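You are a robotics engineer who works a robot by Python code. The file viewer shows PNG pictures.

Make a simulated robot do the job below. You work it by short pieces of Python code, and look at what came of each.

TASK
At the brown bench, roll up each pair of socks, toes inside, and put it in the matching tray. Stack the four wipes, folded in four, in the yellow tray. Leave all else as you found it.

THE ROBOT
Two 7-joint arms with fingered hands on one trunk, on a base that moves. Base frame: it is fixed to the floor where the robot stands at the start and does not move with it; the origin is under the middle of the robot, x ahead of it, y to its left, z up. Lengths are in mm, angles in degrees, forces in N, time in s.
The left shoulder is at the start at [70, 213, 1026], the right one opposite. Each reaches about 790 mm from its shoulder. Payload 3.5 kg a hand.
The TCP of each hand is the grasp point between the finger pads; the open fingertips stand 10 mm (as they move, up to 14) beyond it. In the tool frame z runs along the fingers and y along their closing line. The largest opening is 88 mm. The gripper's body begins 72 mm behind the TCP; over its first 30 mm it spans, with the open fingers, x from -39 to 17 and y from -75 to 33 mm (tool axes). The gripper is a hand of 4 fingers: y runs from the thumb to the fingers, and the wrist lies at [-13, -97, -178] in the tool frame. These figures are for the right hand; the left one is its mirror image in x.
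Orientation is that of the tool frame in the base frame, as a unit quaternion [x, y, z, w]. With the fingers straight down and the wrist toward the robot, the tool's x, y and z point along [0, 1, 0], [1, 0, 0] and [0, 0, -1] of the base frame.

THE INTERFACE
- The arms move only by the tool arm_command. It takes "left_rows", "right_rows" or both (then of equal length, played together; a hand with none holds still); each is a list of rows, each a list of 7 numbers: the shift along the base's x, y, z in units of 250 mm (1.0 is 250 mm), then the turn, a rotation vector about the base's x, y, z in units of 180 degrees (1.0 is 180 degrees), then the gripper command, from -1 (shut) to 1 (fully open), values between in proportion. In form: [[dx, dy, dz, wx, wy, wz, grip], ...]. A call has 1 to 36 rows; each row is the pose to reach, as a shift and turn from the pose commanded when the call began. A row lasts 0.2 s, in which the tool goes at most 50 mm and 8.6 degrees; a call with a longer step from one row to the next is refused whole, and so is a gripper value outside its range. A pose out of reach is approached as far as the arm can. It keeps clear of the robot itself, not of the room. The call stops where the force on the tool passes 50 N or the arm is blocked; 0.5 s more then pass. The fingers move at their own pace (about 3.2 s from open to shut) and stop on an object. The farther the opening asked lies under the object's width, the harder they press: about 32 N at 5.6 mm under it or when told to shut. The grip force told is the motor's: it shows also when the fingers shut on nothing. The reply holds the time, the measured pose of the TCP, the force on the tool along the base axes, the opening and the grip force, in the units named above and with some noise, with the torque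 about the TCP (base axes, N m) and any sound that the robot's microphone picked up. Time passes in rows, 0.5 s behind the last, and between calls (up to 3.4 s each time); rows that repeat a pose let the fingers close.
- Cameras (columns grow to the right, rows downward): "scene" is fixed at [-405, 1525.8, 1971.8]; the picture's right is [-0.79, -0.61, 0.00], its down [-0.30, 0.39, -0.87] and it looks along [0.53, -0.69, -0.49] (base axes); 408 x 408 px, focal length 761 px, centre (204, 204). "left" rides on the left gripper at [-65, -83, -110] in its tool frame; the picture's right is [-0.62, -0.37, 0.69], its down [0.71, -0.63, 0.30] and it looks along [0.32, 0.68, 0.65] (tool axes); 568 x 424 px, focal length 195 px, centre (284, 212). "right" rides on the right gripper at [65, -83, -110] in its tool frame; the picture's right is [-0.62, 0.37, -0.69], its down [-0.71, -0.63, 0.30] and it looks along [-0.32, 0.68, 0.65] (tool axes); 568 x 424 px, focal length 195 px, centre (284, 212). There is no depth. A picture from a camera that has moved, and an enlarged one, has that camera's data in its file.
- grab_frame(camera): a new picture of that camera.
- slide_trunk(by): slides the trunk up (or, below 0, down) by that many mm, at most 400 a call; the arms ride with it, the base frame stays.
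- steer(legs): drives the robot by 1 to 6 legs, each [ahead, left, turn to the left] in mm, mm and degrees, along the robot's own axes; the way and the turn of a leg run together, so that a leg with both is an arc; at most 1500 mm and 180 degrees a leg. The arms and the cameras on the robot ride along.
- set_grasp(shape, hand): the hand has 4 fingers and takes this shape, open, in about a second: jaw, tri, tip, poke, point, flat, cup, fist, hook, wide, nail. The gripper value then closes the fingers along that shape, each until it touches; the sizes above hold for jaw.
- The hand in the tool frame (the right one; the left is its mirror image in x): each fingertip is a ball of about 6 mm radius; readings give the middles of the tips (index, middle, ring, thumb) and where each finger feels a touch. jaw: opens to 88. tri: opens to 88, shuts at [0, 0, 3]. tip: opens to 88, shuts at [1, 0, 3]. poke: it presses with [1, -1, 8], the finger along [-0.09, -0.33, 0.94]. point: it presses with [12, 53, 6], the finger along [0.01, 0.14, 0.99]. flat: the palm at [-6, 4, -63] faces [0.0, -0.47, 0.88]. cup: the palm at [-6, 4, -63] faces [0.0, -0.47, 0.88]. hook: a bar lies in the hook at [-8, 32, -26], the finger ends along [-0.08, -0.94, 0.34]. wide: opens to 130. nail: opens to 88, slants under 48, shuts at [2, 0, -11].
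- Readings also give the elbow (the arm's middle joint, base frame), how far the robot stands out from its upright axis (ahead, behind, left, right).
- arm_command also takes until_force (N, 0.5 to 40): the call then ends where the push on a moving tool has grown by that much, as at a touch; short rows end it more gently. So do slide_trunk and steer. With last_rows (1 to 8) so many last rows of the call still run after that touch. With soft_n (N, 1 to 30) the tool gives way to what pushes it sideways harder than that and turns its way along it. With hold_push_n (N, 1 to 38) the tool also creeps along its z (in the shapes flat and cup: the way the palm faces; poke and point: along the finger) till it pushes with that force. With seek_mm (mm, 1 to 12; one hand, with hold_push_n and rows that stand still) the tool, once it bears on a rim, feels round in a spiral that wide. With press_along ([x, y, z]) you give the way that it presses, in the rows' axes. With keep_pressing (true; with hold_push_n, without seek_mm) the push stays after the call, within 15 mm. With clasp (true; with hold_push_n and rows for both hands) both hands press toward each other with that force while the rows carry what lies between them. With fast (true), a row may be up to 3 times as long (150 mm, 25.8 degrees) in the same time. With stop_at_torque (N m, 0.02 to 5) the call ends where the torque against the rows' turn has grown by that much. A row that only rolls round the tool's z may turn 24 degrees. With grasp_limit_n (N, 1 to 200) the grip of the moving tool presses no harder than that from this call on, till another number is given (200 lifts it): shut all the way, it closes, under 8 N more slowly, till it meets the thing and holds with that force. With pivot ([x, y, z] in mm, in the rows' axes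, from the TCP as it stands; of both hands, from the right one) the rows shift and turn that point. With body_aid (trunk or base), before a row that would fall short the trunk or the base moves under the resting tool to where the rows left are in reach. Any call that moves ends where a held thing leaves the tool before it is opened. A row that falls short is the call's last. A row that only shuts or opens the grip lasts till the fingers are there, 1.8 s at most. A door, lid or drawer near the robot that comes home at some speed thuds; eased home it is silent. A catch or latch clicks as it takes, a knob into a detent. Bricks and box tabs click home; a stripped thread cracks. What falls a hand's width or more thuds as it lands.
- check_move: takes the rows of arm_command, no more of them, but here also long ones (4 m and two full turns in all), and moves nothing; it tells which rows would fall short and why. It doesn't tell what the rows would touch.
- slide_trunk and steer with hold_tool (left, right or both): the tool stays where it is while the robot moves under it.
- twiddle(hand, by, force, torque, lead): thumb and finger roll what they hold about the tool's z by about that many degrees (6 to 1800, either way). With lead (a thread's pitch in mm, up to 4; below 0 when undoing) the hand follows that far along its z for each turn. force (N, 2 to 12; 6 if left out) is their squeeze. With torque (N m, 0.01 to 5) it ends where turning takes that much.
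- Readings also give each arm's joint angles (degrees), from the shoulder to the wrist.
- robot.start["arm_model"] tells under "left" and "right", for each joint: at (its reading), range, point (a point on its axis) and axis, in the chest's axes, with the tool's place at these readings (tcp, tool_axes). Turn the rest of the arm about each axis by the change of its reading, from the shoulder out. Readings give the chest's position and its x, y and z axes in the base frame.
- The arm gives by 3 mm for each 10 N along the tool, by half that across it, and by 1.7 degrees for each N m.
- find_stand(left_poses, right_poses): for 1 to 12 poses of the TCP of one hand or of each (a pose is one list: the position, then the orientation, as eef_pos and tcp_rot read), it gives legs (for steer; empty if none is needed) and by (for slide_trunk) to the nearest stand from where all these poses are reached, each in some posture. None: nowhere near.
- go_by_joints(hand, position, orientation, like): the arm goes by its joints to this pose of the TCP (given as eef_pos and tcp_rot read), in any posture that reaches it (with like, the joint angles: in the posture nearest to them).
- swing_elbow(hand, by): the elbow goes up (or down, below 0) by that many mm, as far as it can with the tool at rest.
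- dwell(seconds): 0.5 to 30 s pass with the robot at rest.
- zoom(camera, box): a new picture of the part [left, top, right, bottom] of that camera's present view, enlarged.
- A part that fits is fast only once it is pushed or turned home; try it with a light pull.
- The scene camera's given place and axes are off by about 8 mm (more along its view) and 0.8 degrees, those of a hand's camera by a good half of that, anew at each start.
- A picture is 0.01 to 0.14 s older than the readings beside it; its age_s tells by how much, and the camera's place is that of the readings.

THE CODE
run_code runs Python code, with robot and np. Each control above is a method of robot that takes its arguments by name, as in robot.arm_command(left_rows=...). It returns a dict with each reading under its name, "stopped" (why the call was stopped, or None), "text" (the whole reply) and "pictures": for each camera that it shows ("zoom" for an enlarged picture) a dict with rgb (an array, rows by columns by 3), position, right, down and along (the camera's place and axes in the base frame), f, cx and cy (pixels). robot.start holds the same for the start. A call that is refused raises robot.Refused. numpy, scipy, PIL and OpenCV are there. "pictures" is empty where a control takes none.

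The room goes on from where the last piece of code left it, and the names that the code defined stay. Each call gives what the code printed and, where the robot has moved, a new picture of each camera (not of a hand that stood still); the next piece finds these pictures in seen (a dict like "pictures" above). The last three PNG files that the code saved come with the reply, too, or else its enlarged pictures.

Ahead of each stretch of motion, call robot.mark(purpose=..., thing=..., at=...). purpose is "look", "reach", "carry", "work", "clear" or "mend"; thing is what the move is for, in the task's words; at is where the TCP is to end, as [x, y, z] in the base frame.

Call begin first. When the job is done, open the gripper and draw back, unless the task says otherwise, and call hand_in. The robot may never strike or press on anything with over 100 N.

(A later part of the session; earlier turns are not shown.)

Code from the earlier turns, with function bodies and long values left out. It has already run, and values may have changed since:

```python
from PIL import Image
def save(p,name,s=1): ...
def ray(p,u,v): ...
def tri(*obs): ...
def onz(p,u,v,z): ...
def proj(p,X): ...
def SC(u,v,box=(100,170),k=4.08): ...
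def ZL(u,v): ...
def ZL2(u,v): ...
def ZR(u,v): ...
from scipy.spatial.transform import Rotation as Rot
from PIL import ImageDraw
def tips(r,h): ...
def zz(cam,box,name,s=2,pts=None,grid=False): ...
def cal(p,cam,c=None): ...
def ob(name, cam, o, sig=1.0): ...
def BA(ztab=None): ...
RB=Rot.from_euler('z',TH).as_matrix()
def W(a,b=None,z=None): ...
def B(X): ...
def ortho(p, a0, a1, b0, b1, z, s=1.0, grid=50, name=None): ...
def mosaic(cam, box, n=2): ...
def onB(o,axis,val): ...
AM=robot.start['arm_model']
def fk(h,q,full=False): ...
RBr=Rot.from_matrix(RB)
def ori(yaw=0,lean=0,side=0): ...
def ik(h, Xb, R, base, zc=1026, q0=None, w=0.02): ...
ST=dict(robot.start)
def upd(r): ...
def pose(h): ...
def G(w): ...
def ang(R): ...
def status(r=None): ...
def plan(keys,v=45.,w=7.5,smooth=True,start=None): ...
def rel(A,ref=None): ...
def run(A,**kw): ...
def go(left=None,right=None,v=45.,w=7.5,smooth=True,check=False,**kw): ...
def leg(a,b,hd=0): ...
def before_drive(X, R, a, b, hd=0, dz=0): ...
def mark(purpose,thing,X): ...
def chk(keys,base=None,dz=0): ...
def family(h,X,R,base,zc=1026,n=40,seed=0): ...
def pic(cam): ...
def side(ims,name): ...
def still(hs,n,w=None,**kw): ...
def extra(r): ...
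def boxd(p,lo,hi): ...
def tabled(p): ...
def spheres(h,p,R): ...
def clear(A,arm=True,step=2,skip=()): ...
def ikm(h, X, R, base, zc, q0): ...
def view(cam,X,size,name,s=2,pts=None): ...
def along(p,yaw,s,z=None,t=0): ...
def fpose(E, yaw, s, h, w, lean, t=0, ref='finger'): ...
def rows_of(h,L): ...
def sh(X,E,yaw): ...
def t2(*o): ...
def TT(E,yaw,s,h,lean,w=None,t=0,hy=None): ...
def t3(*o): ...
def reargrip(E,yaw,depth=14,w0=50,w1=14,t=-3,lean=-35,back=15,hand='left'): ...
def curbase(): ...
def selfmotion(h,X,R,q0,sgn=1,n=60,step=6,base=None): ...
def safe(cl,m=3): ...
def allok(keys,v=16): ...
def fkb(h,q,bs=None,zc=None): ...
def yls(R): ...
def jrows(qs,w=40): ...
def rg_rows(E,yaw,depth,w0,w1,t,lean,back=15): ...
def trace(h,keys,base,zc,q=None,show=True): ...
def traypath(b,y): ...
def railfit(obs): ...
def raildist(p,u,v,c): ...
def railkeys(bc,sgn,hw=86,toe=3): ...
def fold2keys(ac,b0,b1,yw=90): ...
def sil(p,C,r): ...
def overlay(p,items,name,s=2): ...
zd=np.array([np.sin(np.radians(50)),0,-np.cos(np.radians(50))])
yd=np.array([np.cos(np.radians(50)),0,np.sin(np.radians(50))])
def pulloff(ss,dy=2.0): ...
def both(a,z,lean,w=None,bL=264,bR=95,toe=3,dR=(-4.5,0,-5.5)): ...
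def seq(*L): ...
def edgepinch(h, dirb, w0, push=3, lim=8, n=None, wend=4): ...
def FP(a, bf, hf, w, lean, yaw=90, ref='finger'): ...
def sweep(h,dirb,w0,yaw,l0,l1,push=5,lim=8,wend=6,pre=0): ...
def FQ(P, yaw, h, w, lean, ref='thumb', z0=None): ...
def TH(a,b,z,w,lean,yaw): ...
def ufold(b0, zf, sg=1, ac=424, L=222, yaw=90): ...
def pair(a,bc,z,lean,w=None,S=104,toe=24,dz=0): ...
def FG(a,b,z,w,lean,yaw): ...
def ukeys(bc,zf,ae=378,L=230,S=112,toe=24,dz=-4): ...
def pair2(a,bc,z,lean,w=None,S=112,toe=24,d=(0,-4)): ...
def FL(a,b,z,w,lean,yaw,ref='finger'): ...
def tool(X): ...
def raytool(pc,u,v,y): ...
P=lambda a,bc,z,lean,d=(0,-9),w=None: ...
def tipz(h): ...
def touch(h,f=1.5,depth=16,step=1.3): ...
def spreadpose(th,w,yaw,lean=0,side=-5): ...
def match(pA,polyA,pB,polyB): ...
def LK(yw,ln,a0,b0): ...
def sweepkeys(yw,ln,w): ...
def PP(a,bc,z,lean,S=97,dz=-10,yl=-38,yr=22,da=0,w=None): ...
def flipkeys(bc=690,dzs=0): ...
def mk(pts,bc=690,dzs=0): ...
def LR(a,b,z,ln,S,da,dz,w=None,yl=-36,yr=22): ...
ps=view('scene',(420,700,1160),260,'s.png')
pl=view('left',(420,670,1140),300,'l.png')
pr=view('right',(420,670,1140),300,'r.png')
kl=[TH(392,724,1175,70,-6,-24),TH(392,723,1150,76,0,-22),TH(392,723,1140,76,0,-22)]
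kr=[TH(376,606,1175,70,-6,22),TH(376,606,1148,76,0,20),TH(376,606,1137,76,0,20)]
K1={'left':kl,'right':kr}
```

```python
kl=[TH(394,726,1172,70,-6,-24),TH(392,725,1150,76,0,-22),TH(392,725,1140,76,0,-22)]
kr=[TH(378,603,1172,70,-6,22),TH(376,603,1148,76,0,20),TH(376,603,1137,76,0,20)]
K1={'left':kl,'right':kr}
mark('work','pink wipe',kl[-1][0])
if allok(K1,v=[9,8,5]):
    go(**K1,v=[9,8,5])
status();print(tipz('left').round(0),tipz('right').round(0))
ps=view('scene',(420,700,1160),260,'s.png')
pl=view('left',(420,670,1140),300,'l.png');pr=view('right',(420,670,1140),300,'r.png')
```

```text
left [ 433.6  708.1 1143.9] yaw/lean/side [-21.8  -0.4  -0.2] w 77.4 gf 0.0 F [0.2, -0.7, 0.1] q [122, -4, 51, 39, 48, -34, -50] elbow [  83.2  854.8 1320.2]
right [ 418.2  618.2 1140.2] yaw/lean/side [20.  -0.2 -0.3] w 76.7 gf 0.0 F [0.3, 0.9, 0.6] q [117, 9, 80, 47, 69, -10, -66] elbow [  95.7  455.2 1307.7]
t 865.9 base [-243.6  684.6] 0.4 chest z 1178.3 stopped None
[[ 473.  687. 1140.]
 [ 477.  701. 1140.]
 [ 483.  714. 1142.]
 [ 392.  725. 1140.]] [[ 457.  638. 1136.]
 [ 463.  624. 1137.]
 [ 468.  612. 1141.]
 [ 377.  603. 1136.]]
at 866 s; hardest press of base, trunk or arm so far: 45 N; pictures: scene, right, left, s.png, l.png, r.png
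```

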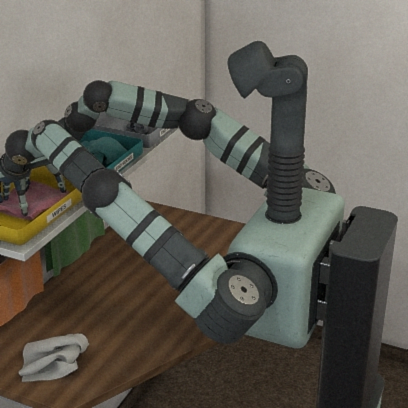

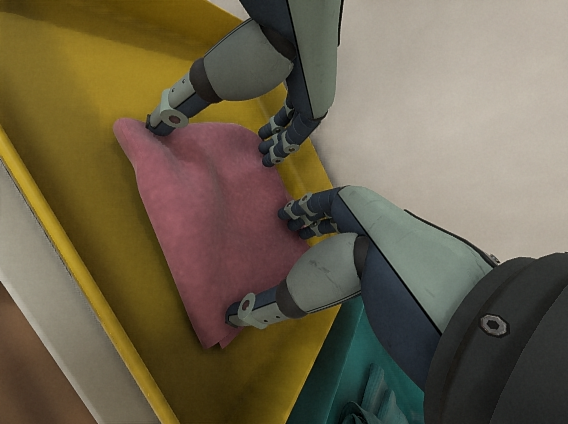

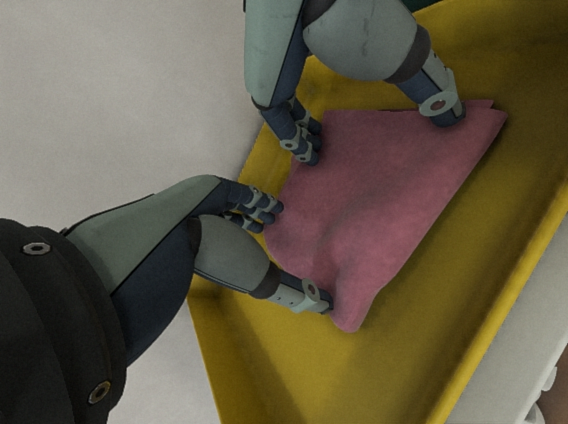

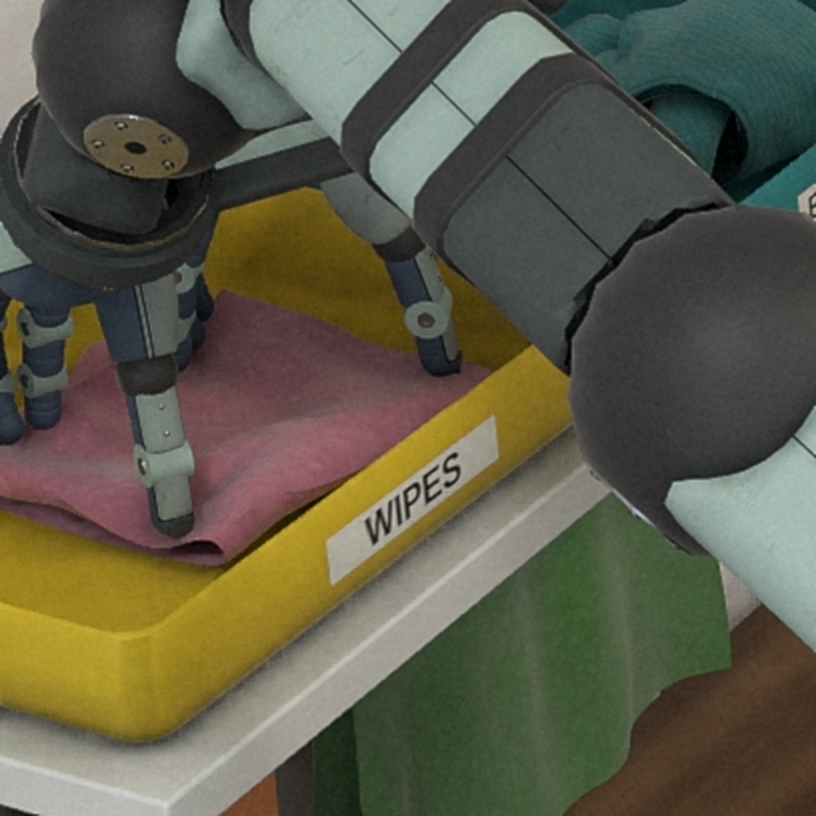

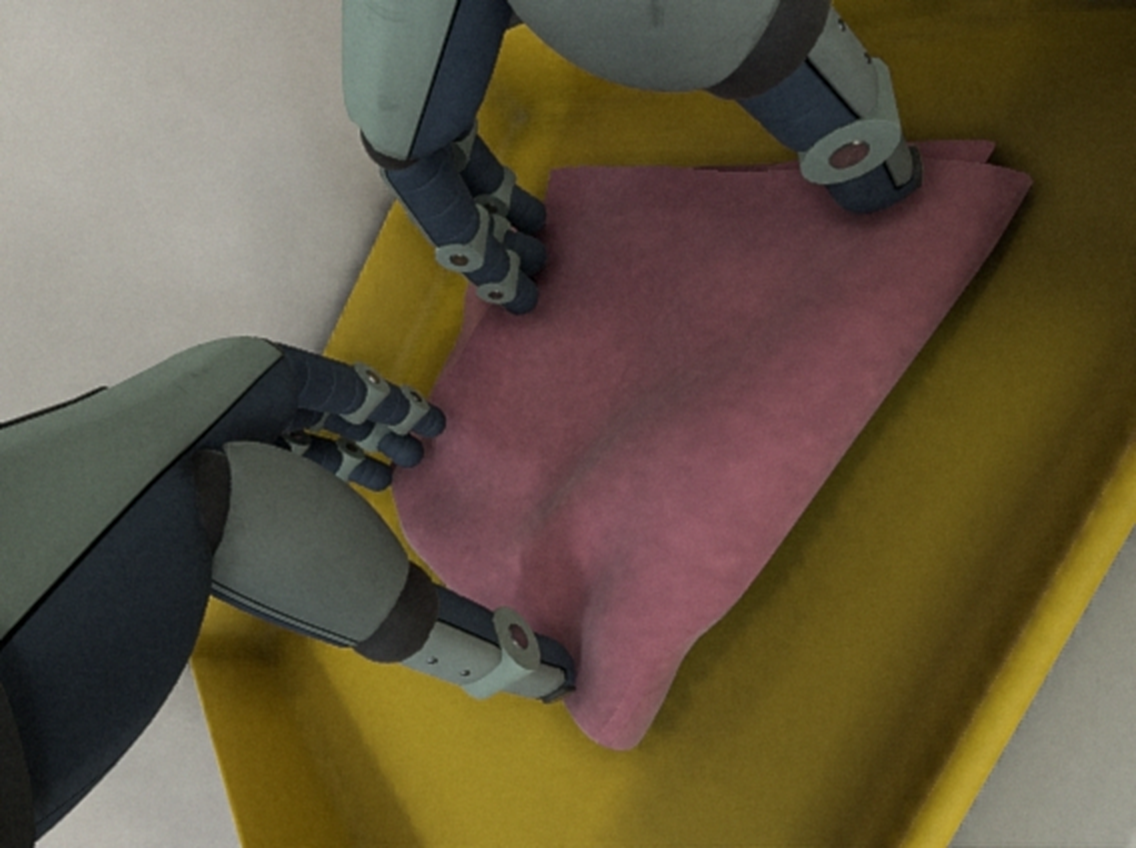

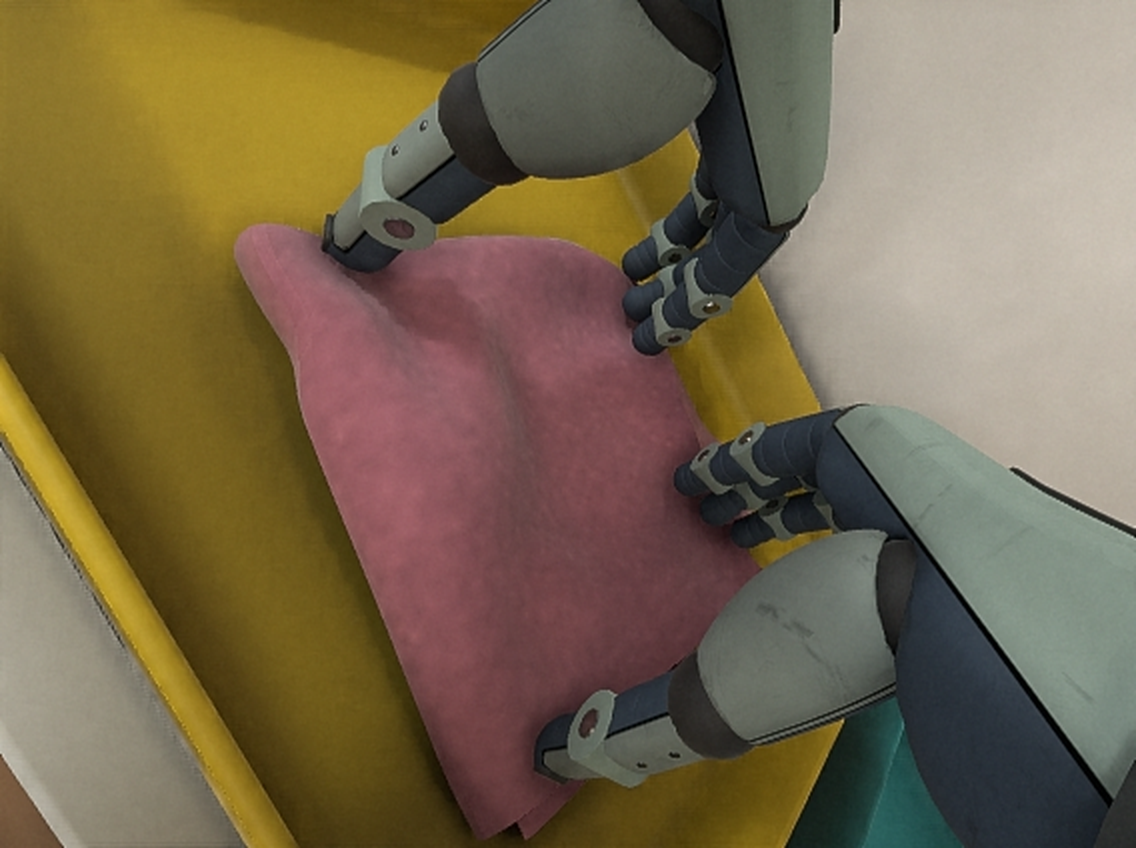

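```python
def laykeys(br,a0=-1,yaw=-85,span=170,toe=3):
    L=[(-150,965,-36),(-148,925,-35),(-120,888,-34),(-67,838,-32),(-22,808,-31),(0,800,-31)]
    return {'left':[((a0+span,br+d,z),ori(yaw-toe,ln),None) for d,z,ln in L],'right':[((a0,br+d,z-4.5),ori(yaw+toe,ln),None) for d,z,ln in L]}
def gripkeys(bL,bR,yl=-19,yr=19):
    S=[(-18,733,76,-50),(-9,750,64,-48),(-12.5,778,36,-47),(-8.5,792,2,-30)]
    return {'left':[TH(a,bL,z,w,ln,yl) for a,z,w,ln in S],'right':[TH(a,bR,z,w,ln,yr) for a,z,w,ln in S]}
def pathok(h,keys,base,zc,q):
    worst=0;mm=99;rg=np.array(AM[h]['range']);Q=[]
    for k in keys:
        q,e,pts=ik(h,k[0],k[1],base,zc,q);worst=max(worst,e);mm=min(mm,np.min(np.minimum(q-rg[:,0],rg[:,1]-q)));Q.append(q)
    return worst,mm,q,Q
print(np.array(AM['left']['range']).tolist(),np.array(AM['right']['range']).tolist())
q0={'left':[100,30,60,70,30,0,-50],'right':[100,30,80,70,50,0,-50]}
import itertools,time
t0=time.time();res=[]
br=470
for ba,bb,hd in itertools.product((-480,-420,-360),(520,620,720),(0,-20,-35,-50)):
    out=[]
    for h in('left','right'):
        e,m,q,_=pathok(h,laykeys(br)[h][::2]+laykeys(br)[h][-1:],(ba,bb,hd),1029,q0[h])
        e2,m2,q,_=pathok(h,gripkeys(br,br-105)[h][::3],(ba,bb,hd),1029,q)
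        out+=[e,m,e2,m2]
    print((ba,bb,hd),np.round(out).astype(int).tolist())
print(time.time()-t0)
```

```text
[[-66.0, 170.0], [-23.0, 147.0], [-147.0, 147.0], [2.0, 144.0], [-84.0, 84.0], [-115.0, 115.0], [-172.0, 172.0]] [[-66.0, 170.0], [-23.0, 147.0], [-147.0, 147.0], [2.0, 144.0], [-84.0, 84.0], [-115.0, 115.0], [-172.0, 172.0]]
(-480, 520, 0) [25, 6, 0, 3, 86, 3, 6, 3]
(-480, 520, -20) [0, 48, 23, 3, 133, 3, 51, 3]
(-480, 520, -35) [0, 60, 41, 3, 166, 3, 0, 25]
(-480, 520, -50) [0, 50, 65, 3, 146, 3, 0, 18]
(-480, 620, 0) [59, 3, 0, 3, 47, 3, 9, 3]
(-480, 620, -20) [2, 10, 0, 10, 94, 3, 49, 3]
(-480, 620, -35) [0, 58, 7, 3, 125, 3, 0, 33]
(-480, 620, -50) [0, 57, 54, 3, 107, 3, 0, 28]
(-480, 720, 0) [114, 3, 7, 3, 8, 3, 22, 3]
(-480, 720, -20) [42, 3, 0, 18, 56, 3, 36, 3]
(-480, 720, -35) [0, 15, 0, 7, 86, 3, 0, 27]
(-480, 720, -50) [0, 58, 12, 3, 52, 3, 0, 32]
(-420, 520, 0) [0, 18, 17, 3, 82, 3, 21, 3]
(-420, 520, -20) [0, 57, 49, 3, 128, 3, 24, 3]
(-420, 520, -35) [0, 47, 75, 3, 160, 3, 59, 3]
(-420, 520, -50) [0, 37, 84, 3, 178, 3, 0, 26]
(-420, 620, 0) [24, 3, 0, 5, 44, 3, 35, 3]
(-420, 620, -20) [0, 38, 9, 3, 89, 3, 23, 3]
(-420, 620, -35) [0, 51, 33, 3, 118, 3, 68, 3]
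(-420, 620, -50) [0, 41, 84, 3, 145, 3, 0, 35]
(-420, 720, 0) [82, 3, 11, 3, 6, 3, 51, 3]
(-420, 720, -20) [8, 7, 0, 8, 51, 3, 28, 3]
(-420, 720, -35) [0, 44, 16, 3, 80, 3, 72, 3]
(-420, 720, -50) [0, 48, 38, 3, 105, 3, 0, 40]
(-360, 520, 0) [0, 29, 48, 3, 80, 3, 61, 3]
(-360, 520, -20) [0, 43, 80, 3, 124, 3, 9, 3]
(-360, 520, -35) [0, 32, 93, 3, 154, 3, 32, 3]
(-360, 520, -50) [0, 23, 91, 3, 182, 3, 64, 3]
(-360, 620, 0) [0, 8, 0, 3, 42, 3, 63, 3]
(-360, 620, -20) [0, 43, 36, 3, 85, 3, 29, 3]
(-360, 620, -35) [0, 36, 95, 3, 112, 3, 41, 3]
(-360, 620, -50) [0, 27, 102, 3, 138, 3, 85, 3]
(-360, 720, 0) [54, 3, 35, 3, 6, 3, 79, 3]
(-360, 720, -20) [0, 21, 13, 3, 48, 3, 48, 3]
(-360, 720, -35) [0, 47, 41, 3, 74, 3, 52, 3]
(-360, 720, -50) [0, 34, 64, 3, 98, 3, 99, 3]
21.729989051818848
at 866 s; hardest press of base, trunk or arm so far: 45 N; pictures: none, as the robot has not moved
```

```python
ANG=np.degrees(np.arctan(0.51))
def CH(k):
    (n,t,z),R=k[0],k[1];c,s=np.cos(np.radians(ANG)),np.sin(np.radians(ANG))
    return ((n*c+t*s,500-n*s+t*c,z),RBr*Rot.from_euler('z',-ANG,degrees=True)*RBr.inv()*R,k[2] if len(k)>2 else None)
def lay2(tr,n0=-1,yaw=90,span=170,toe=3):
    L=[(150,965,-36),(148,925,-35),(120,888,-34),(67,838,-32),(22,808,-31),(0,800,-31)]
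    return {'left':[CH(((n0,tr+d,z),ori(yaw-toe,ln),None)) for d,z,ln in L],'right':[CH(((n0+span,tr+d,z-4.5),ori(yaw+toe,ln),None)) for d,z,ln in L]}
def lay1(br,a0=-1,yaw=-75,ln=-5,span=170,toe=3):
    L=[(-148,925),(-67,838),(0,800)]
    return {'left':[((a0+span,br+d,z),ori(yaw-toe,ln),None) for d,z in L],'right':[((a0,br+d,z-4.5),ori(yaw+toe,ln),None) for d,z in L]}
print('M1 steep')
for base in [(-450,560,-10),(-450,640,-10),(-450,700,-20),(-420,700,-20),(-400,640,-10),(-400,780,-30)]:
  for ln in(-5,-18):
    out=[]
    for h in('left','right'):
        e,m,q,_=pathok(h,lay1(470,ln=ln)[h],base,1029,q0[h]);e2,m2,q,_=pathok(h,gripkeys(470,365)[h][::3],base,1029,q);out+=[e,m,e2,m2]
    print(base,ln,np.round(out).astype(int).tolist())
print('M2 chamfer')
for base in [(-300,250,40),(-300,300,30),(-300,200,40),(-300,350,20),(-320,280,25),(-300,150,45),(-280,200,30)]:
    out=[]
    for h in('left','right'):
        e,m,q,Q=pathok(h,lay2(35)[h],base,1029,q0[h]);out+=[e,m]
    print(base,np.round(out).astype(int).tolist())
```

```text
M1 steep
(-450, 560, -10) -5 [6, 4, 0, 9, 18, 3, 13, 3]
(-450, 560, -10) -18 [0, 18, 0, 9, 50, 3, 13, 3]
(-450, 640, -10) -5 [42, 3, 0, 14, 0, 3, 10, 3]
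(-450, 640, -10) -18 [20, 3, 0, 13, 19, 3, 10, 3]
(-450, 700, -20) -5 [38, 3, 0, 11, 0, 3, 31, 3]
(-450, 700, -20) -18 [18, 5, 0, 11, 18, 3, 31, 3]
(-420, 700, -20) -5 [25, 3, 0, 6, 0, 3, 25, 3]
(-420, 700, -20) -18 [2, 3, 0, 6, 16, 3, 25, 3]
(-400, 640, -10) -5 [21, 3, 0, 5, 0, 3, 31, 3]
(-400, 640, -10) -18 [0, 7, 0, 5, 18, 3, 31, 3]
(-400, 780, -30) -5 [29, 3, 0, 4, 0, 3, 52, 3]
(-400, 780, -30) -18 [6, 6, 0, 4, 4, 3, 52, 3]
M2 chamfer
(-300, 250, 40) [47, 3, 0, 13]
(-300, 300, 30) [56, 3, 0, 15]
(-300, 200, 40) [30, 3, 0, 20]
(-300, 350, 20) [63, 3, 0, 18]
(-320, 280, 25) [44, 3, 0, 25]
(-300, 150, 45) [14, 3, 0, 24]
(-280, 200, 30) [29, 3, 0, 25]
at 866 s; hardest press of base, trunk or arm so far: 45 N; pictures: none, as the robot has not moved
```

```python
def turnkeys(base,br=470,a0=-1,lnL=-22,lnR=-6,yL=-84,yR=-70,span=170):
    # from hands straight ahead of the base to the ridge along a
    ba,bb,hd=base;c0=np.array([ba+600*np.cos(np.radians(hd)),bb+600*np.sin(np.radians(hd))]);c1=np.array([a0+span/2,br-148])
    K={'left':[],'right':[]}
    for f in(0,0.33,0.66,1):
        c=c0+(c1-c0)*f;th=np.radians(hd+(-90-hd)*f);t=np.array([-np.sin(th),np.cos(th)])*span/2;z=965-35*f
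        K['left'].append(((*(c+t),z),ori(hd-3+(yL-hd+3)*f,-38+(lnL+38)*f),None))
        K['right'].append(((*(c-t),z-4.5),ori(hd+3+(yR-hd-3)*f,-38+(lnR+38)*f),None))
    for d,z in [(-120,888),(-67,838),(-22,808),(0,800)]:
        K['left'].append(((a0+span,br+d,z),ori(yL,lnL),None));K['right'].append(((a0,br+d,z-4.5),ori(yR,lnR),None))
    return K
def fullkeys(base,br=470,**kw):
    K=turnkeys(base,br,**kw);g=gripkeys(br,br-105)
    K['left']+=[((120,br+50,850),ori(-60,-30),None),((-40,br+30,840),ori(-25,-45),None),TH(-50,br,740,76,-50,-19)]+g['left']
    K['right']+=[((-20,br-40,850),ori(-40,-15),None),((-60,br-110,830),ori(10,-40),None),TH(-50,br-105,740,76,-50,19)]+g['right']
    return K
dzz=1029-ST['chest position'][2]
for base in [(-450,560,-10),(-450,600,-15),(-480,560,-15),(-470,520,-10),(-420,620,-12),(-480,620,-25),(-500,560,-20)]:
    print(base,chk(fullkeys(base),base=base,dz=dzz))
```

```text
(-450, 560, -10) left hand would fall short: row 10, 11, 12, 13, 14, 15 (row 10: joint 5 at its end (1 is at the shoulder); short by 40.0 mm and 10.0 degrees; another posture of the arm reaches the last pose; with body_aid the robot looks for a place from which the rows are in reach) | right hand would fall short: row 7, 8, 9, 10, 11, 12, 13, 14, 15 (row 7: the arm would meet the robot's body; short by 25.0 mm and 0.0 degrees; another posture of the arm reaches the last pose; with body_aid the robot looks for a place from which the rows are in reach)
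(-450, 600, -15) left hand would fall short: row 10, 11, 12, 13, 14, 15 (row 10: joint 5 at its end (1 is at the shoulder); short by 53.0 mm and 13.0 degrees; another posture of the arm reaches the last pose; with body_aid the robot looks for a place from which the rows are in reach) | right hand would fall short: row 7, 8, 9, 10, 11, 12, 13, 14, 15 (row 7: the arm would meet the robot's body; short by 8.0 mm and 0.0 degrees; another posture of the arm reaches the last pose; with body_aid the robot looks for a place from which the rows are in reach)
(-480, 560, -15) left hand would fall short: row 10, 11, 12, 13, 14, 15 (row 10: joint 5, 7 at its end (1 is at the shoulder); short by 32.0 mm and 8.0 degrees; another posture of the arm reaches the last pose; with body_aid the robot looks for a place from which the rows are in reach) | right hand would fall short: row 6, 7, 8, 9, 10, 11, 12, 13, 14, 15 (row 6: the arm would meet the robot's body; short by 20.0 mm and 0.0 degrees; another posture of the arm reaches the last pose; with body_aid the robot looks for a place from which the rows are in reach)
(-470, 520, -10) left hand would fall short: row 10, 11, 12, 13, 14, 15 (row 10: joint 4, 5, 7 at its end (1 is at the shoulder); short by 25.0 mm and 6.0 degrees; another posture of the arm reaches the last pose; with body_aid the robot looks for a place from which the rows are in reach) | right hand would fall short: row 6, 7, 8, 9, 10, 11, 12, 13, 14, 15 (row 6: the arm would meet the robot's body; short by 35.0 mm and 0.0 degrees; another posture of the arm reaches the last pose; with body_aid the robot looks for a place from which the rows are in reach)
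(-420, 620, -12) left hand would fall short: row 11, 15 (row 11: joint 6 at its end (1 is at the shoulder); short by 32.0 mm and 3.0 degrees; another posture of the arm reaches the last pose; with body_aid the robot looks for a place from which the rows are in reach) | right hand would fall short: row 10, 11, 12, 13, 14, 15 (row 10: joint 4, 5 at its end (1 is at the shoulder); short by 64.0 mm and 43.0 degrees; another posture of the arm reaches the last pose; with body_aid the robot looks for a place from which the rows are in reach)
(-480, 620, -25) left hand would fall short: row 10, 11, 12, 13, 14, 15 (row 10: joint 5 at its end (1 is at the shoulder); short by 53.0 mm and 13.0 degrees; another posture of the arm reaches the last pose; with body_aid the robot looks for a place from which the rows are in reach) | right hand would fall short: row 6, 7, 8, 9 (row 6: the arm would meet the robot's body; short by 24.0 mm and 0.0 degrees; another posture of the arm reaches the last pose; with body_aid the robot looks for a place from which the rows are in reach)
(-500, 560, -20) left hand would fall short: row 10, 11, 12, 13, 14, 15 (row 10: joint 5, 7 at its end (1 is at the shoulder); short by 29.0 mm and 7.0 degrees; another posture of the arm reaches the last pose; with body_aid the robot looks for a place from which the rows are in reach) | right hand would fall short: row 5, 6, 7, 8, 9, 10 (row 5: the arm would meet the robot's body; short by 24.0 mm and 0.0 degrees; another posture of the arm reaches the last pose; with body_aid the robot looks for a place from which the rows are in reach)
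at 866 s; hardest press of base, trunk or arm so far: 45 N; pictures: scene
```

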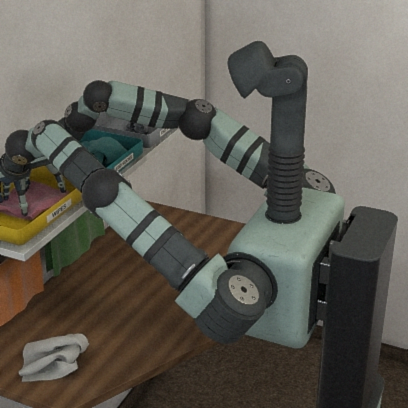

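```python
for base in [(-400,680,-15),(-380,720,-20),(-350,760,-25),(-330,800,-30),(-300,820,-35),(-330,737,-20),(-300,780,-25),(-300,737,-15)]:
    for kw in (dict(),dict(lnL=-25,lnR=-18,yL=-88,yR=-78)):
        print(base,kw,chk(turnkeys(base,470,**kw),base=base,dz=dzz)[:170])
```

```text
(-400, 680, -15) {} every row is in reach
(-400, 680, -15) {'lnL': -25, 'lnR': -18, 'yL': -88, 'yR': -78} right hand would fall short: row 7, 8 (row 7: the arm would meet the robot's body; short by 25.0 mm and 0.0 degrees; no clear posture reaches the last pose from here; it 
(-380, 720, -20) {} every row is in reach
(-380, 720, -20) {'lnL': -25, 'lnR': -18, 'yL': -88, 'yR': -78} right hand would fall short: row 7, 8 (row 7: the arm would meet the robot's body; short by 6.0 mm and 0.0 degrees; the last pose is in reach with the trunk moved by -200
(-350, 760, -25) {} every row is in reach
(-350, 760, -25) {'lnL': -25, 'lnR': -18, 'yL': -88, 'yR': -78} right hand would fall short: row 8 (row 8: the arm would meet the robot's body; short by 10.0 mm and 0.0 degrees; the last pose is in reach with the trunk moved by -150.0
(-330, 800, -30) {} every row is in reach
(-330, 800, -30) {'lnL': -25, 'lnR': -18, 'yL': -88, 'yR': -78} every row is in reach
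(-300, 820, -35) {} every row is in reach
(-300, 820, -35) {'lnL': -25, 'lnR': -18, 'yL': -88, 'yR': -78} every row is in reach
(-330, 737, -20) {} every row is in reach
(-330, 737, -20) {'lnL': -25, 'lnR': -18, 'yL': -88, 'yR': -78} right hand would fall short: row 8 (row 8: the arm would meet the robot's body; short by 10.0 mm and 0.0 degrees; the last pose is in reach with the trunk moved by -100.0
(-300, 780, -25) {} every row is in reach
(-300, 780, -25) {'lnL': -25, 'lnR': -18, 'yL': -88, 'yR': -78} every row is in reach
(-300, 737, -15) {} right hand would fall short: row 6 (row 6: joint 4, 5 at its end (1 is at the shoulder); short by 49.0 mm and 0.0 degrees; another posture of the arm reaches the last pos
(-300, 737, -15) {'lnL': -25, 'lnR': -18, 'yL': -88, 'yR': -78} every row is in reach
at 866 s; hardest press of base, trunk or arm so far: 45 N; pictures: scene
```

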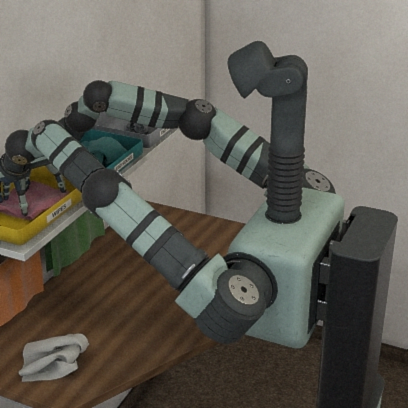

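```python
K1={'left':[((430,712,1195),ori(-21,-6),70),((350,745,1215),ori(-12,-25),56),((285,769,1170),ori(-3,-45),44)],
    'right':[((416,616,1192),ori(20,-6),70),((345,606,1212),ori(12,-25),56),((281,599,1165),ori(3,-45),44)]}
mark('clear','pink wipe',(285,769,1170))
if allok(K1,v=[18,30,30]):
    go(**K1,v=[18,30,30])
    pt_l=pic('left');pt_s=view('scene',(420,680,1140),300,'s.png')
    mark('reach','orange wipe',(229,822,1020))
    upd(robot.steer(legs=[leg(-300,737,0)]))
    upd(robot.slide_trunk(by=float(1029-ST['chest position'][2])))
status()
pl=view('left',(465,737,930),420,'l.png');pr=view('right',(465,737,930),420,'r.png')
```

```text
left [ 226.7  819.5 1019.1] yaw/lean/side [ -3.2 -44.8  -0. ] w 44.1 gf 0.2 F [-0.5, -0.7, -0.5] q [143, 16, 59, 131, 75, 48, 25] elbow [ -43.7 1009.2 1252. ]
right [ 221.7  648.9 1014.9] yaw/lean/side [  3.1 -44.9  -0.2] w 44.6 gf 0.0 F [1.0, 2.8, 0.4] q [138, 19, 63, 133, 84, 50, 28] elbow [ -28.7  454.9 1235. ]
t 872.6 base [-301.6  736.3] 0.3 chest z 1028.9 stopped None
at 873 s; hardest press of base, trunk or arm so far: 45 N; pictures: scene, right, left, s.png, l.png, r.png
```

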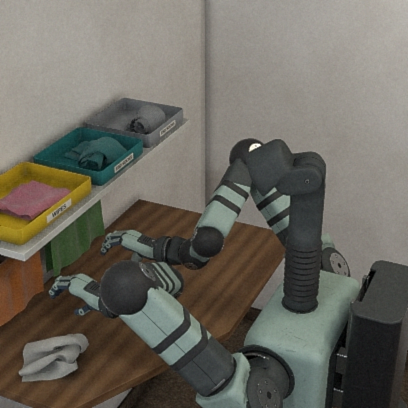

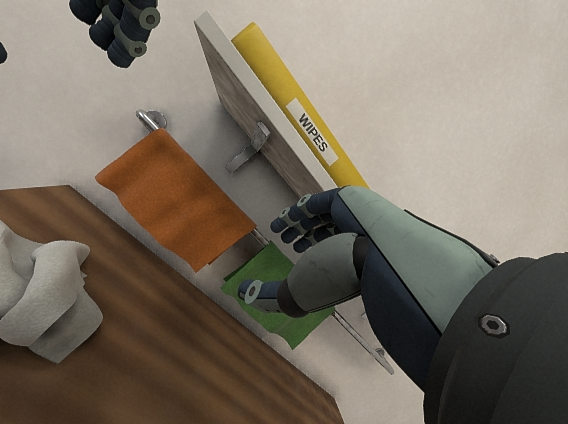

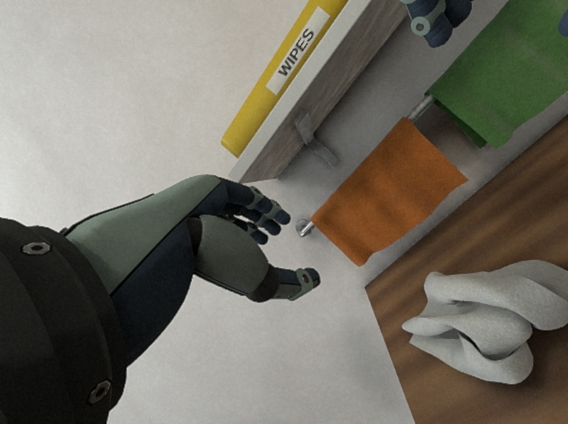

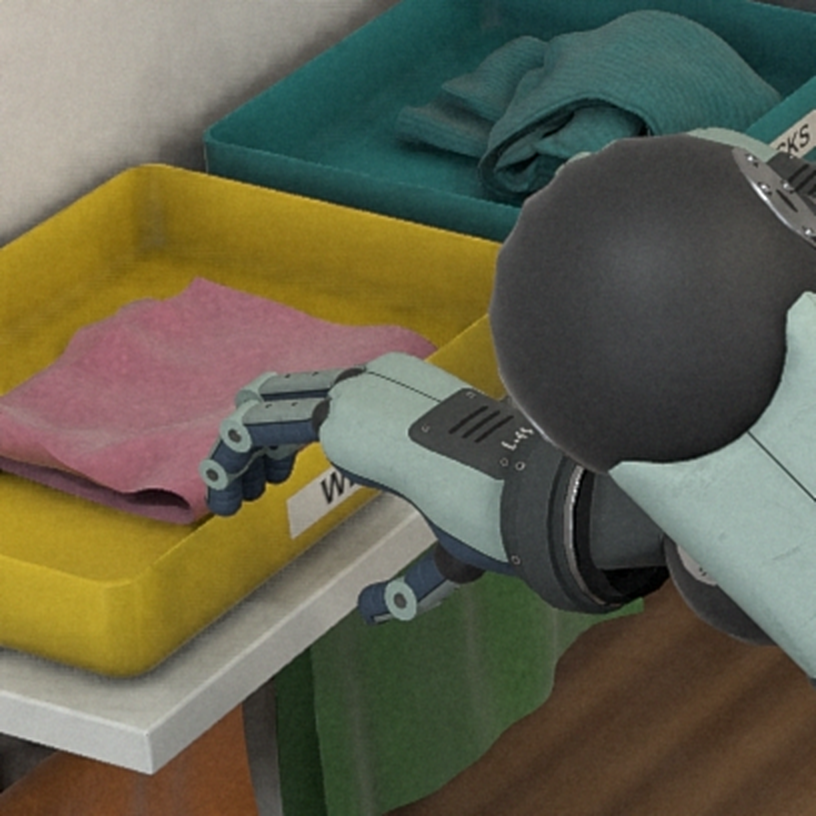

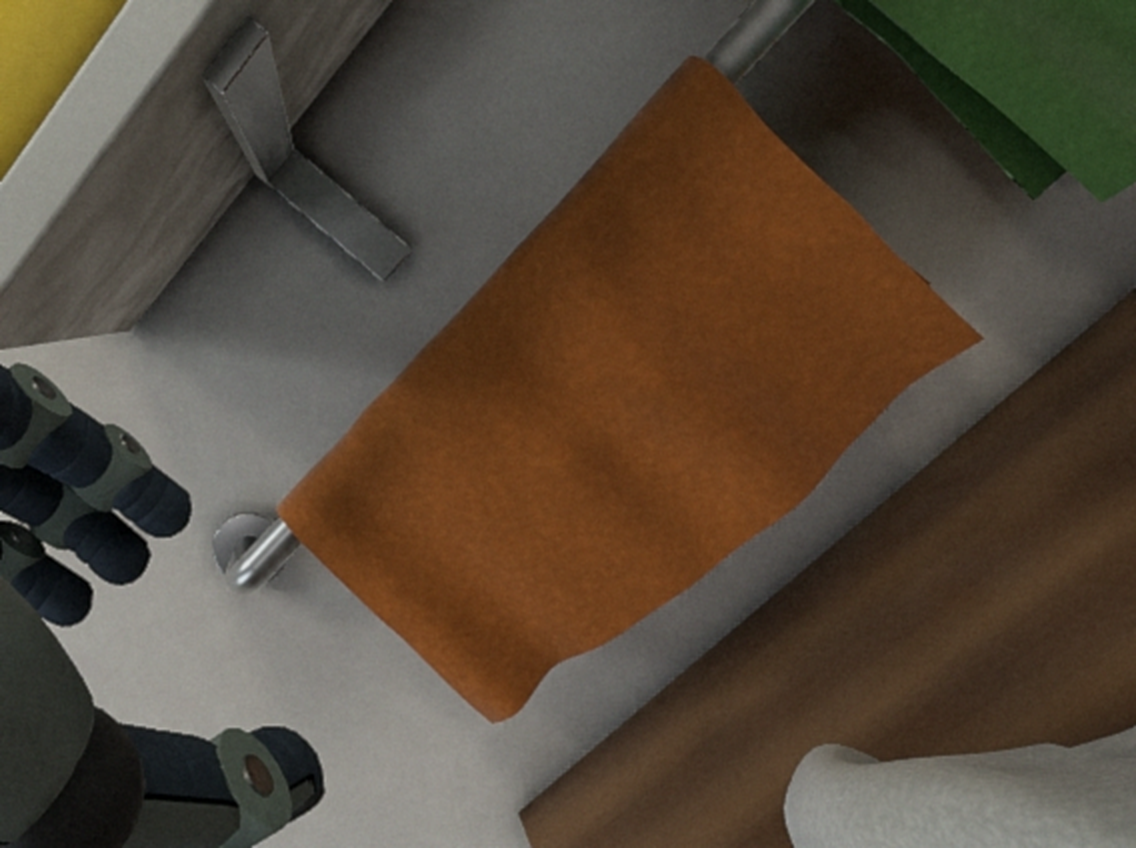

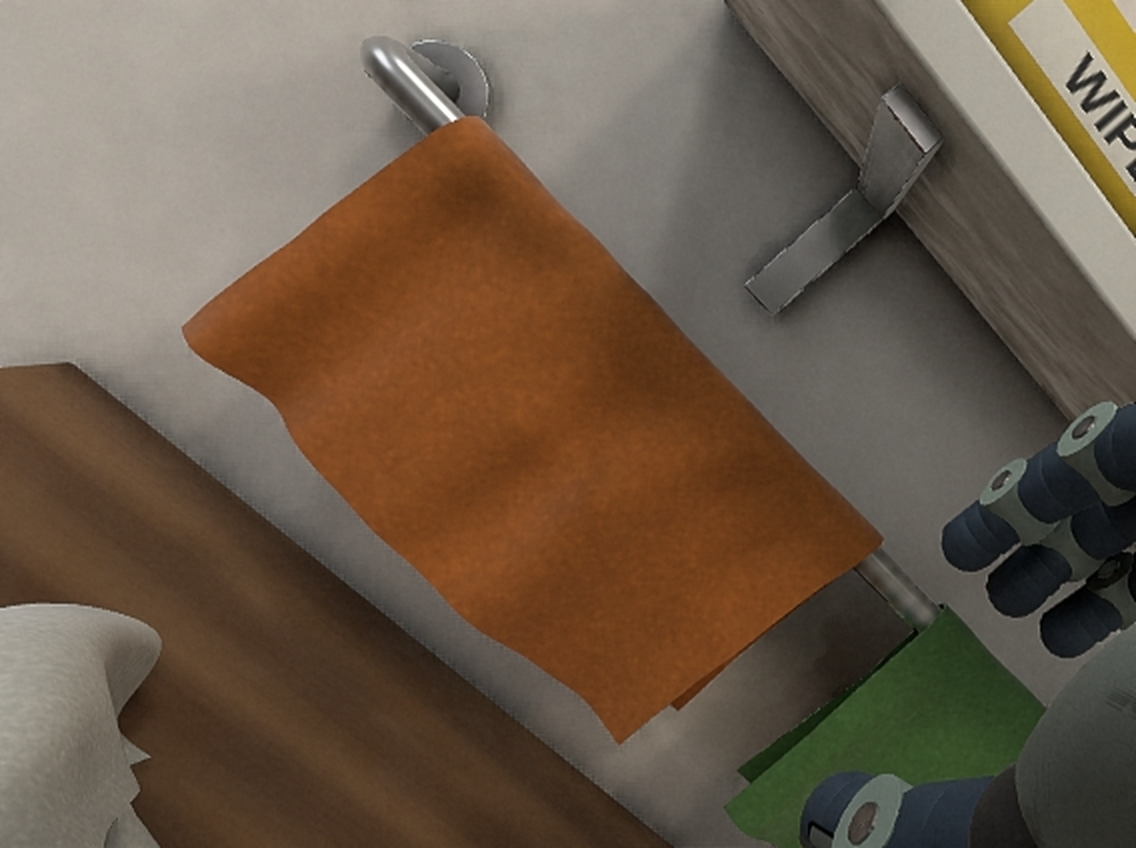

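```python
for n,a_,b_ in [('LB',(497,722),(183,328)),('RB',(983,338),(622,743)),('RBback',(930,283),(678,711)),('LT',(281,508),(478,117)),('RT',(695,57),(882,540)),('gLB',(1102,200),(724,806)),('gLBback',(1033,199),(738,772))]:
    print(n,t3((pl,*a_),(pr,*b_)))
print(zd,yd)
# rail centre line as seen by each camera
for nm,p,pts in (('L',pl,[(268,552),(745,40)]),('R',pr,[(420,90),(900,585)])):
    for uv in pts: print(nm,onB((p,uv[0]/2,uv[1]/2),0,467))
```

```text
LB (array([453. , 848.2, 863.2]), [1.5, 1.5])
RB (array([440.6, 626.8, 857.2]), [1.3, 1.3])
RBback (array([461.3, 616.4, 874.3]), [2.0, 2.0])
LT (array([460.3, 841.4, 993.2]), [1.8, 1.8])
RT (array([447.6, 617. , 996.1]), [2.4, 2.4])
gLB (array([434.4, 577.7, 868.6]), [1.7, 1.7])
gLBback (array([462.8, 575.3, 871. ]), [2.2, 2.2])
[ 0.76604444  0.         -0.64278761] [0.64278761 0.         0.76604444]
L [467.  862.1 984.9]
L [467.  595.  987.1]
R [467.  862.7 981.5]
R [467.  589.7 982.7]
at 873 s; hardest press of base, trunk or arm so far: 45 N; pictures: none, as the robot has not moved
```

```python
p0l,p0r=pl,pr
K1=seq(both(320,992,-50,44,818,648),both(420,988,-50,44,818,648))
mark('reach','orange wipe',(420,818,988))
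if allok(K1,v=[30,22]):
    go(**K1,v=[30,22])
status()
pl=view('left',(467,825,983),170,'l.png');pr=view('right',(465,625,980),170,'r.png')
print(tipz('left').round(0),tipz('right').round(0))
```

```text
left [422.3 818.1 986.3] yaw/lean/side [ -3.1 -50.    0.3] w 44.1 gf 0.1 F [-0.4, -0.5, -0.4] q [128, 8, 34, 87, 20, 46, -17] elbow [  18.   974.1 1191. ]
right [415.8 647.7 981.1] yaw/lean/side [  3.  -50.1  -0.2] w 44.6 gf 0.0 F [0.8, 2.9, 0.6] q [128, 10, 34, 90, 18, 48, -18] elbow [  16.4  489.6 1192. ]
t 875.2 base [-301.6  736.3] 0.3 chest z 1029.8 stopped None
[[ 442.  812. 1006.]
 [ 443.  826. 1006.]
 [ 442.  840. 1008.]
 [ 406.  820.  963.]] [[ 436.  654. 1001.]
 [ 436.  639. 1001.]
 [ 435.  626. 1003.]
 [ 400.  647.  956.]]
at 875 s; hardest press of base, trunk or arm so far: 45 N; pictures: scene, right, left, l.png, r.png
```

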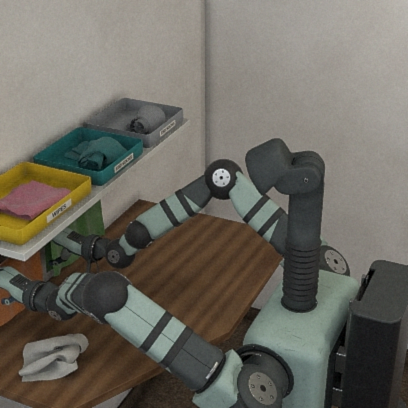

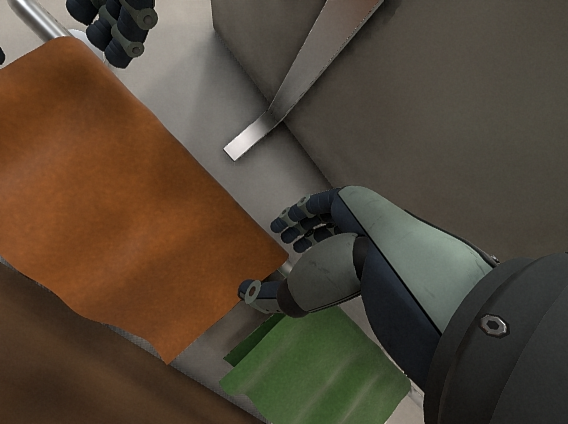

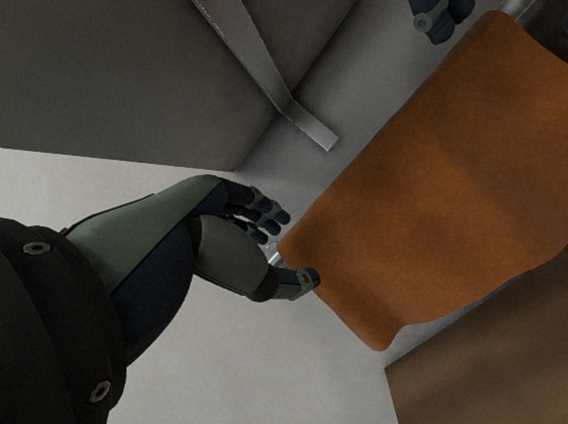

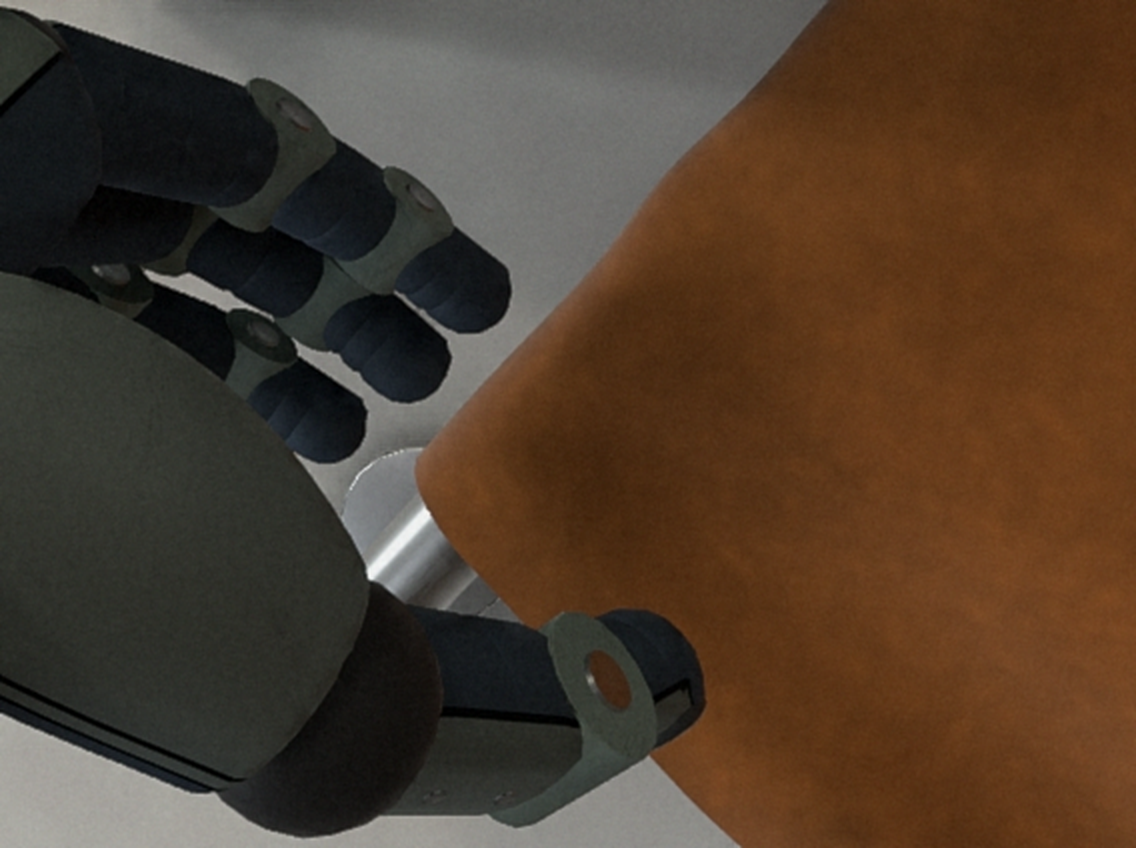

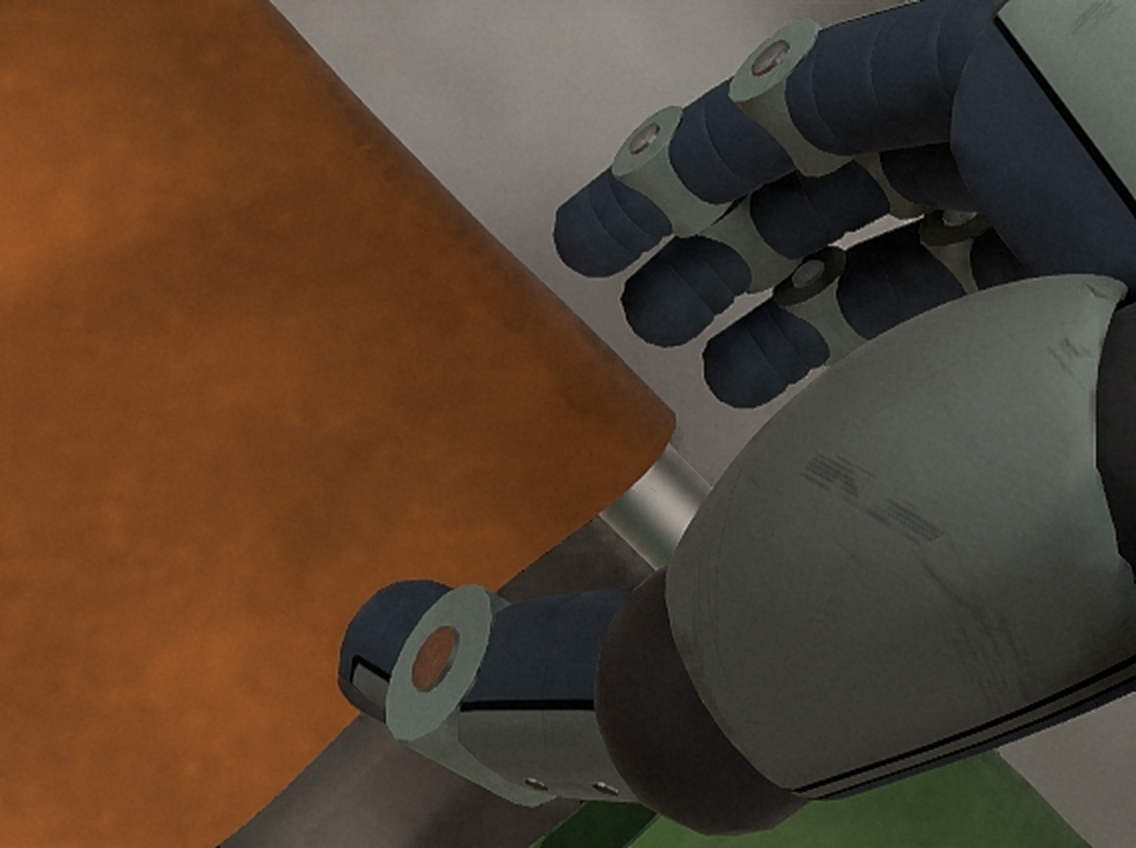

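```python
def railfit(p,up,lo,D=16):
    def ang(uv):
        o,d=ray(p,uv[0]/2,uv[1]/2);db=d@RB;return np.arctan2(db[2],db[0])
    u=np.mean([ang(x) for x in up]);l=np.mean([ang(x) for x in lo]);o=B(p['position']);m=(u+l)/2;r=D/2/np.sin((u-l)/2)
    return (o[[0,2]]+r*np.array([np.cos(m),np.sin(m)])).round(1),round(r),'z@469/465',(o[2]+(469-o[0])*np.tan(m)).round(1),(o[2]+(465-o[0])*np.tan(m)).round(1)
print(railfit(pl,[(424,503),(368,557)],[(474,575),(440,610)]))
print(railfit(pr,[(667,445),(710,487)],[(600,516),(655,568)]))
print(t3((pl,416,468),(p0l,281,508)),t3((pr,676,418),(p0r,882,540)))
print(onB((pl,416/2,468/2),0,467),onB((pr,676/2,418/2),0,463))
print('RB',t3((pic('right'),334,728),(p0r,622,743)),'LB',t3((pic('left'),762,702),(p0l,497,722)))
```

```text
(array([497.6, 983.2]), 215, 'z@469/465', np.float64(984.7), np.float64(985.0))
(array([476.6, 980.1]), 197, 'z@469/465', np.float64(980.8), np.float64(981.1))
(array([450.2, 839.5, 996.1]), [0.1, 0.1]) (array([467.8, 612. , 991.7]), [0.8, 0.8])
[467.  847.2 996.1] [463.  614.7 992.5]
RB (array([457.6, 623.4, 846.3]), [0.7, 0.7]) LB (array([459.3, 848.7, 860.9]), [1.3, 1.3])
at 875 s; hardest press of base, trunk or arm so far: 45 N; pictures: none, as the robot has not moved
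```

```python
pts=np.array([W(469,b,984) for b in (560,600,860,880,900)])
uv=proj(pt_l,pts);print(uv.round(1))
im=Image.fromarray(pt_l['rgb']);x0,y0=int(uv[3,0])-40,int(uv[3,1])-40
im=im.crop((x0,y0,x0+80,y0+80)).resize((800,800),Image.BICUBIC);d=ImageDraw.Draw(im)
for u,v in uv: d.ellipse([(u-x0)*10-4,(v-y0)*10-4,(u-x0)*10+4,(v-y0)*10+4],outline='red')
im.save('l.png');print(x0,y0,B(pt_l['position']))
```

```text
[[511.3 182.3]
 [484.7 203.7]
 [352.3 310.6]
 [344.3 317.1]
 [336.6 323.4]]
304 277 [ 146.7  714.9 1191.2]
at 875 s; hardest press of base, trunk or arm so far: 45 N; pictures: l.png
```

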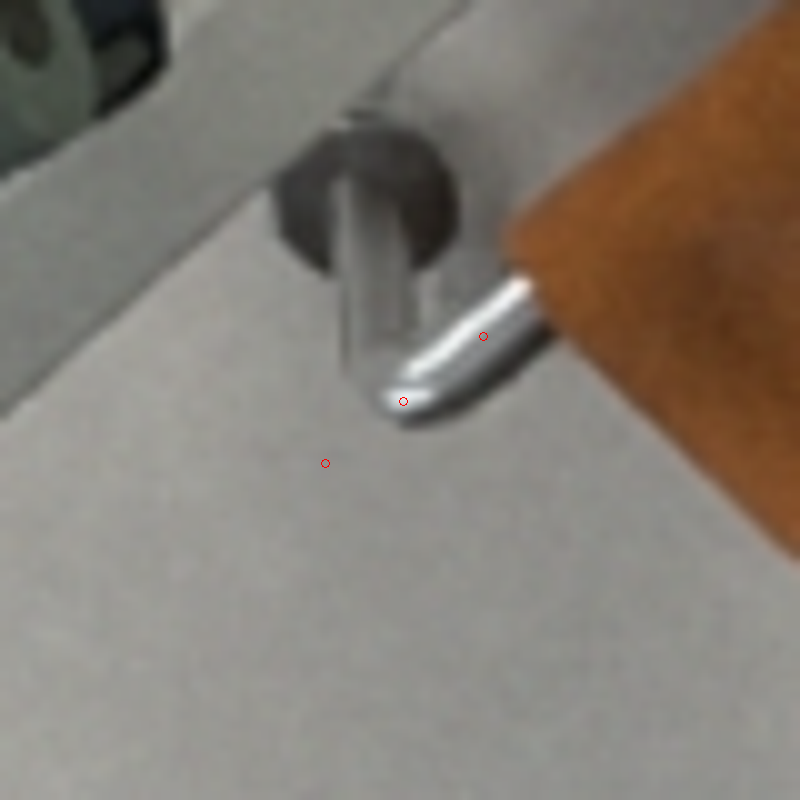

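```python
def railgrab(bL,bR,RL=(470,984),RR=(466,980)):
    K={}
    for h,b,(a,z),yw in(('left',bL,RL,-3),('right',bR,RR,3)):
        c=np.array([a,b,z],float);K[h]=[(c+[-9,0,6],ori(yw,-50),44),(c+5*zd,ori(yw,-50),44)]
    return K
K1=railgrab(816,645)
mark('reach','orange wipe',K1['left'][-1][0])
go(**K1,v=[14,7],until_force=8)
status()
if not ST['stopped']:
    still(['left','right'],2,0,grasp_limit_n=8)
status()
pl=view('left',(467,820,983),170,'l.png');pr=view('right',(465,640,980),170,'r.png')
```

```text
left [473.4 815.7 981.2] yaw/lean/side [ -3.4 -50.    0.1] w 44.1 gf 0.1 F [-0.2, -1.0, -0.4] q [120, 4, 31, 70, 14, 37, -20] elbow [  36.9  954.2 1158.9]
right [471.4 645.2 977.6] yaw/lean/side [  3.  -50.2  -0.1] w 44.6 gf 0.0 F [0.9, 2.9, 0.7] q [121, 6, 31, 73, 12, 39, -21] elbow [  36.5  509.4 1160.1]
t 878.6 base [-301.6  736.3] 0.3 chest z 1029.8 stopped None
left [476.  815.8 983.9] yaw/lean/side [ -3.2 -50.2  -0.1] w 0.2 gf 8.8 F [6.8, 0.7, 3.0] q [121, 4, 31, 70, 14, 37, -20] elbow [  37.   954.1 1160.2]
right [473.3 645.  977.8] yaw/lean/side [  3.2 -50.2  -0.2] w 5.0 gf 8.0 F [4.8, 4.1, 2.3] q [121, 6, 31, 72, 12, 38, -21] elbow [  36.3  509.3 1161.1]
t 881.3 base [-301.5  736.3] 0.3 chest z 1030.1 stopped None
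at 883 s; hardest press of base, trunk or arm so far: 45 N; pictures: scene, right, left, l.png, r.png
```

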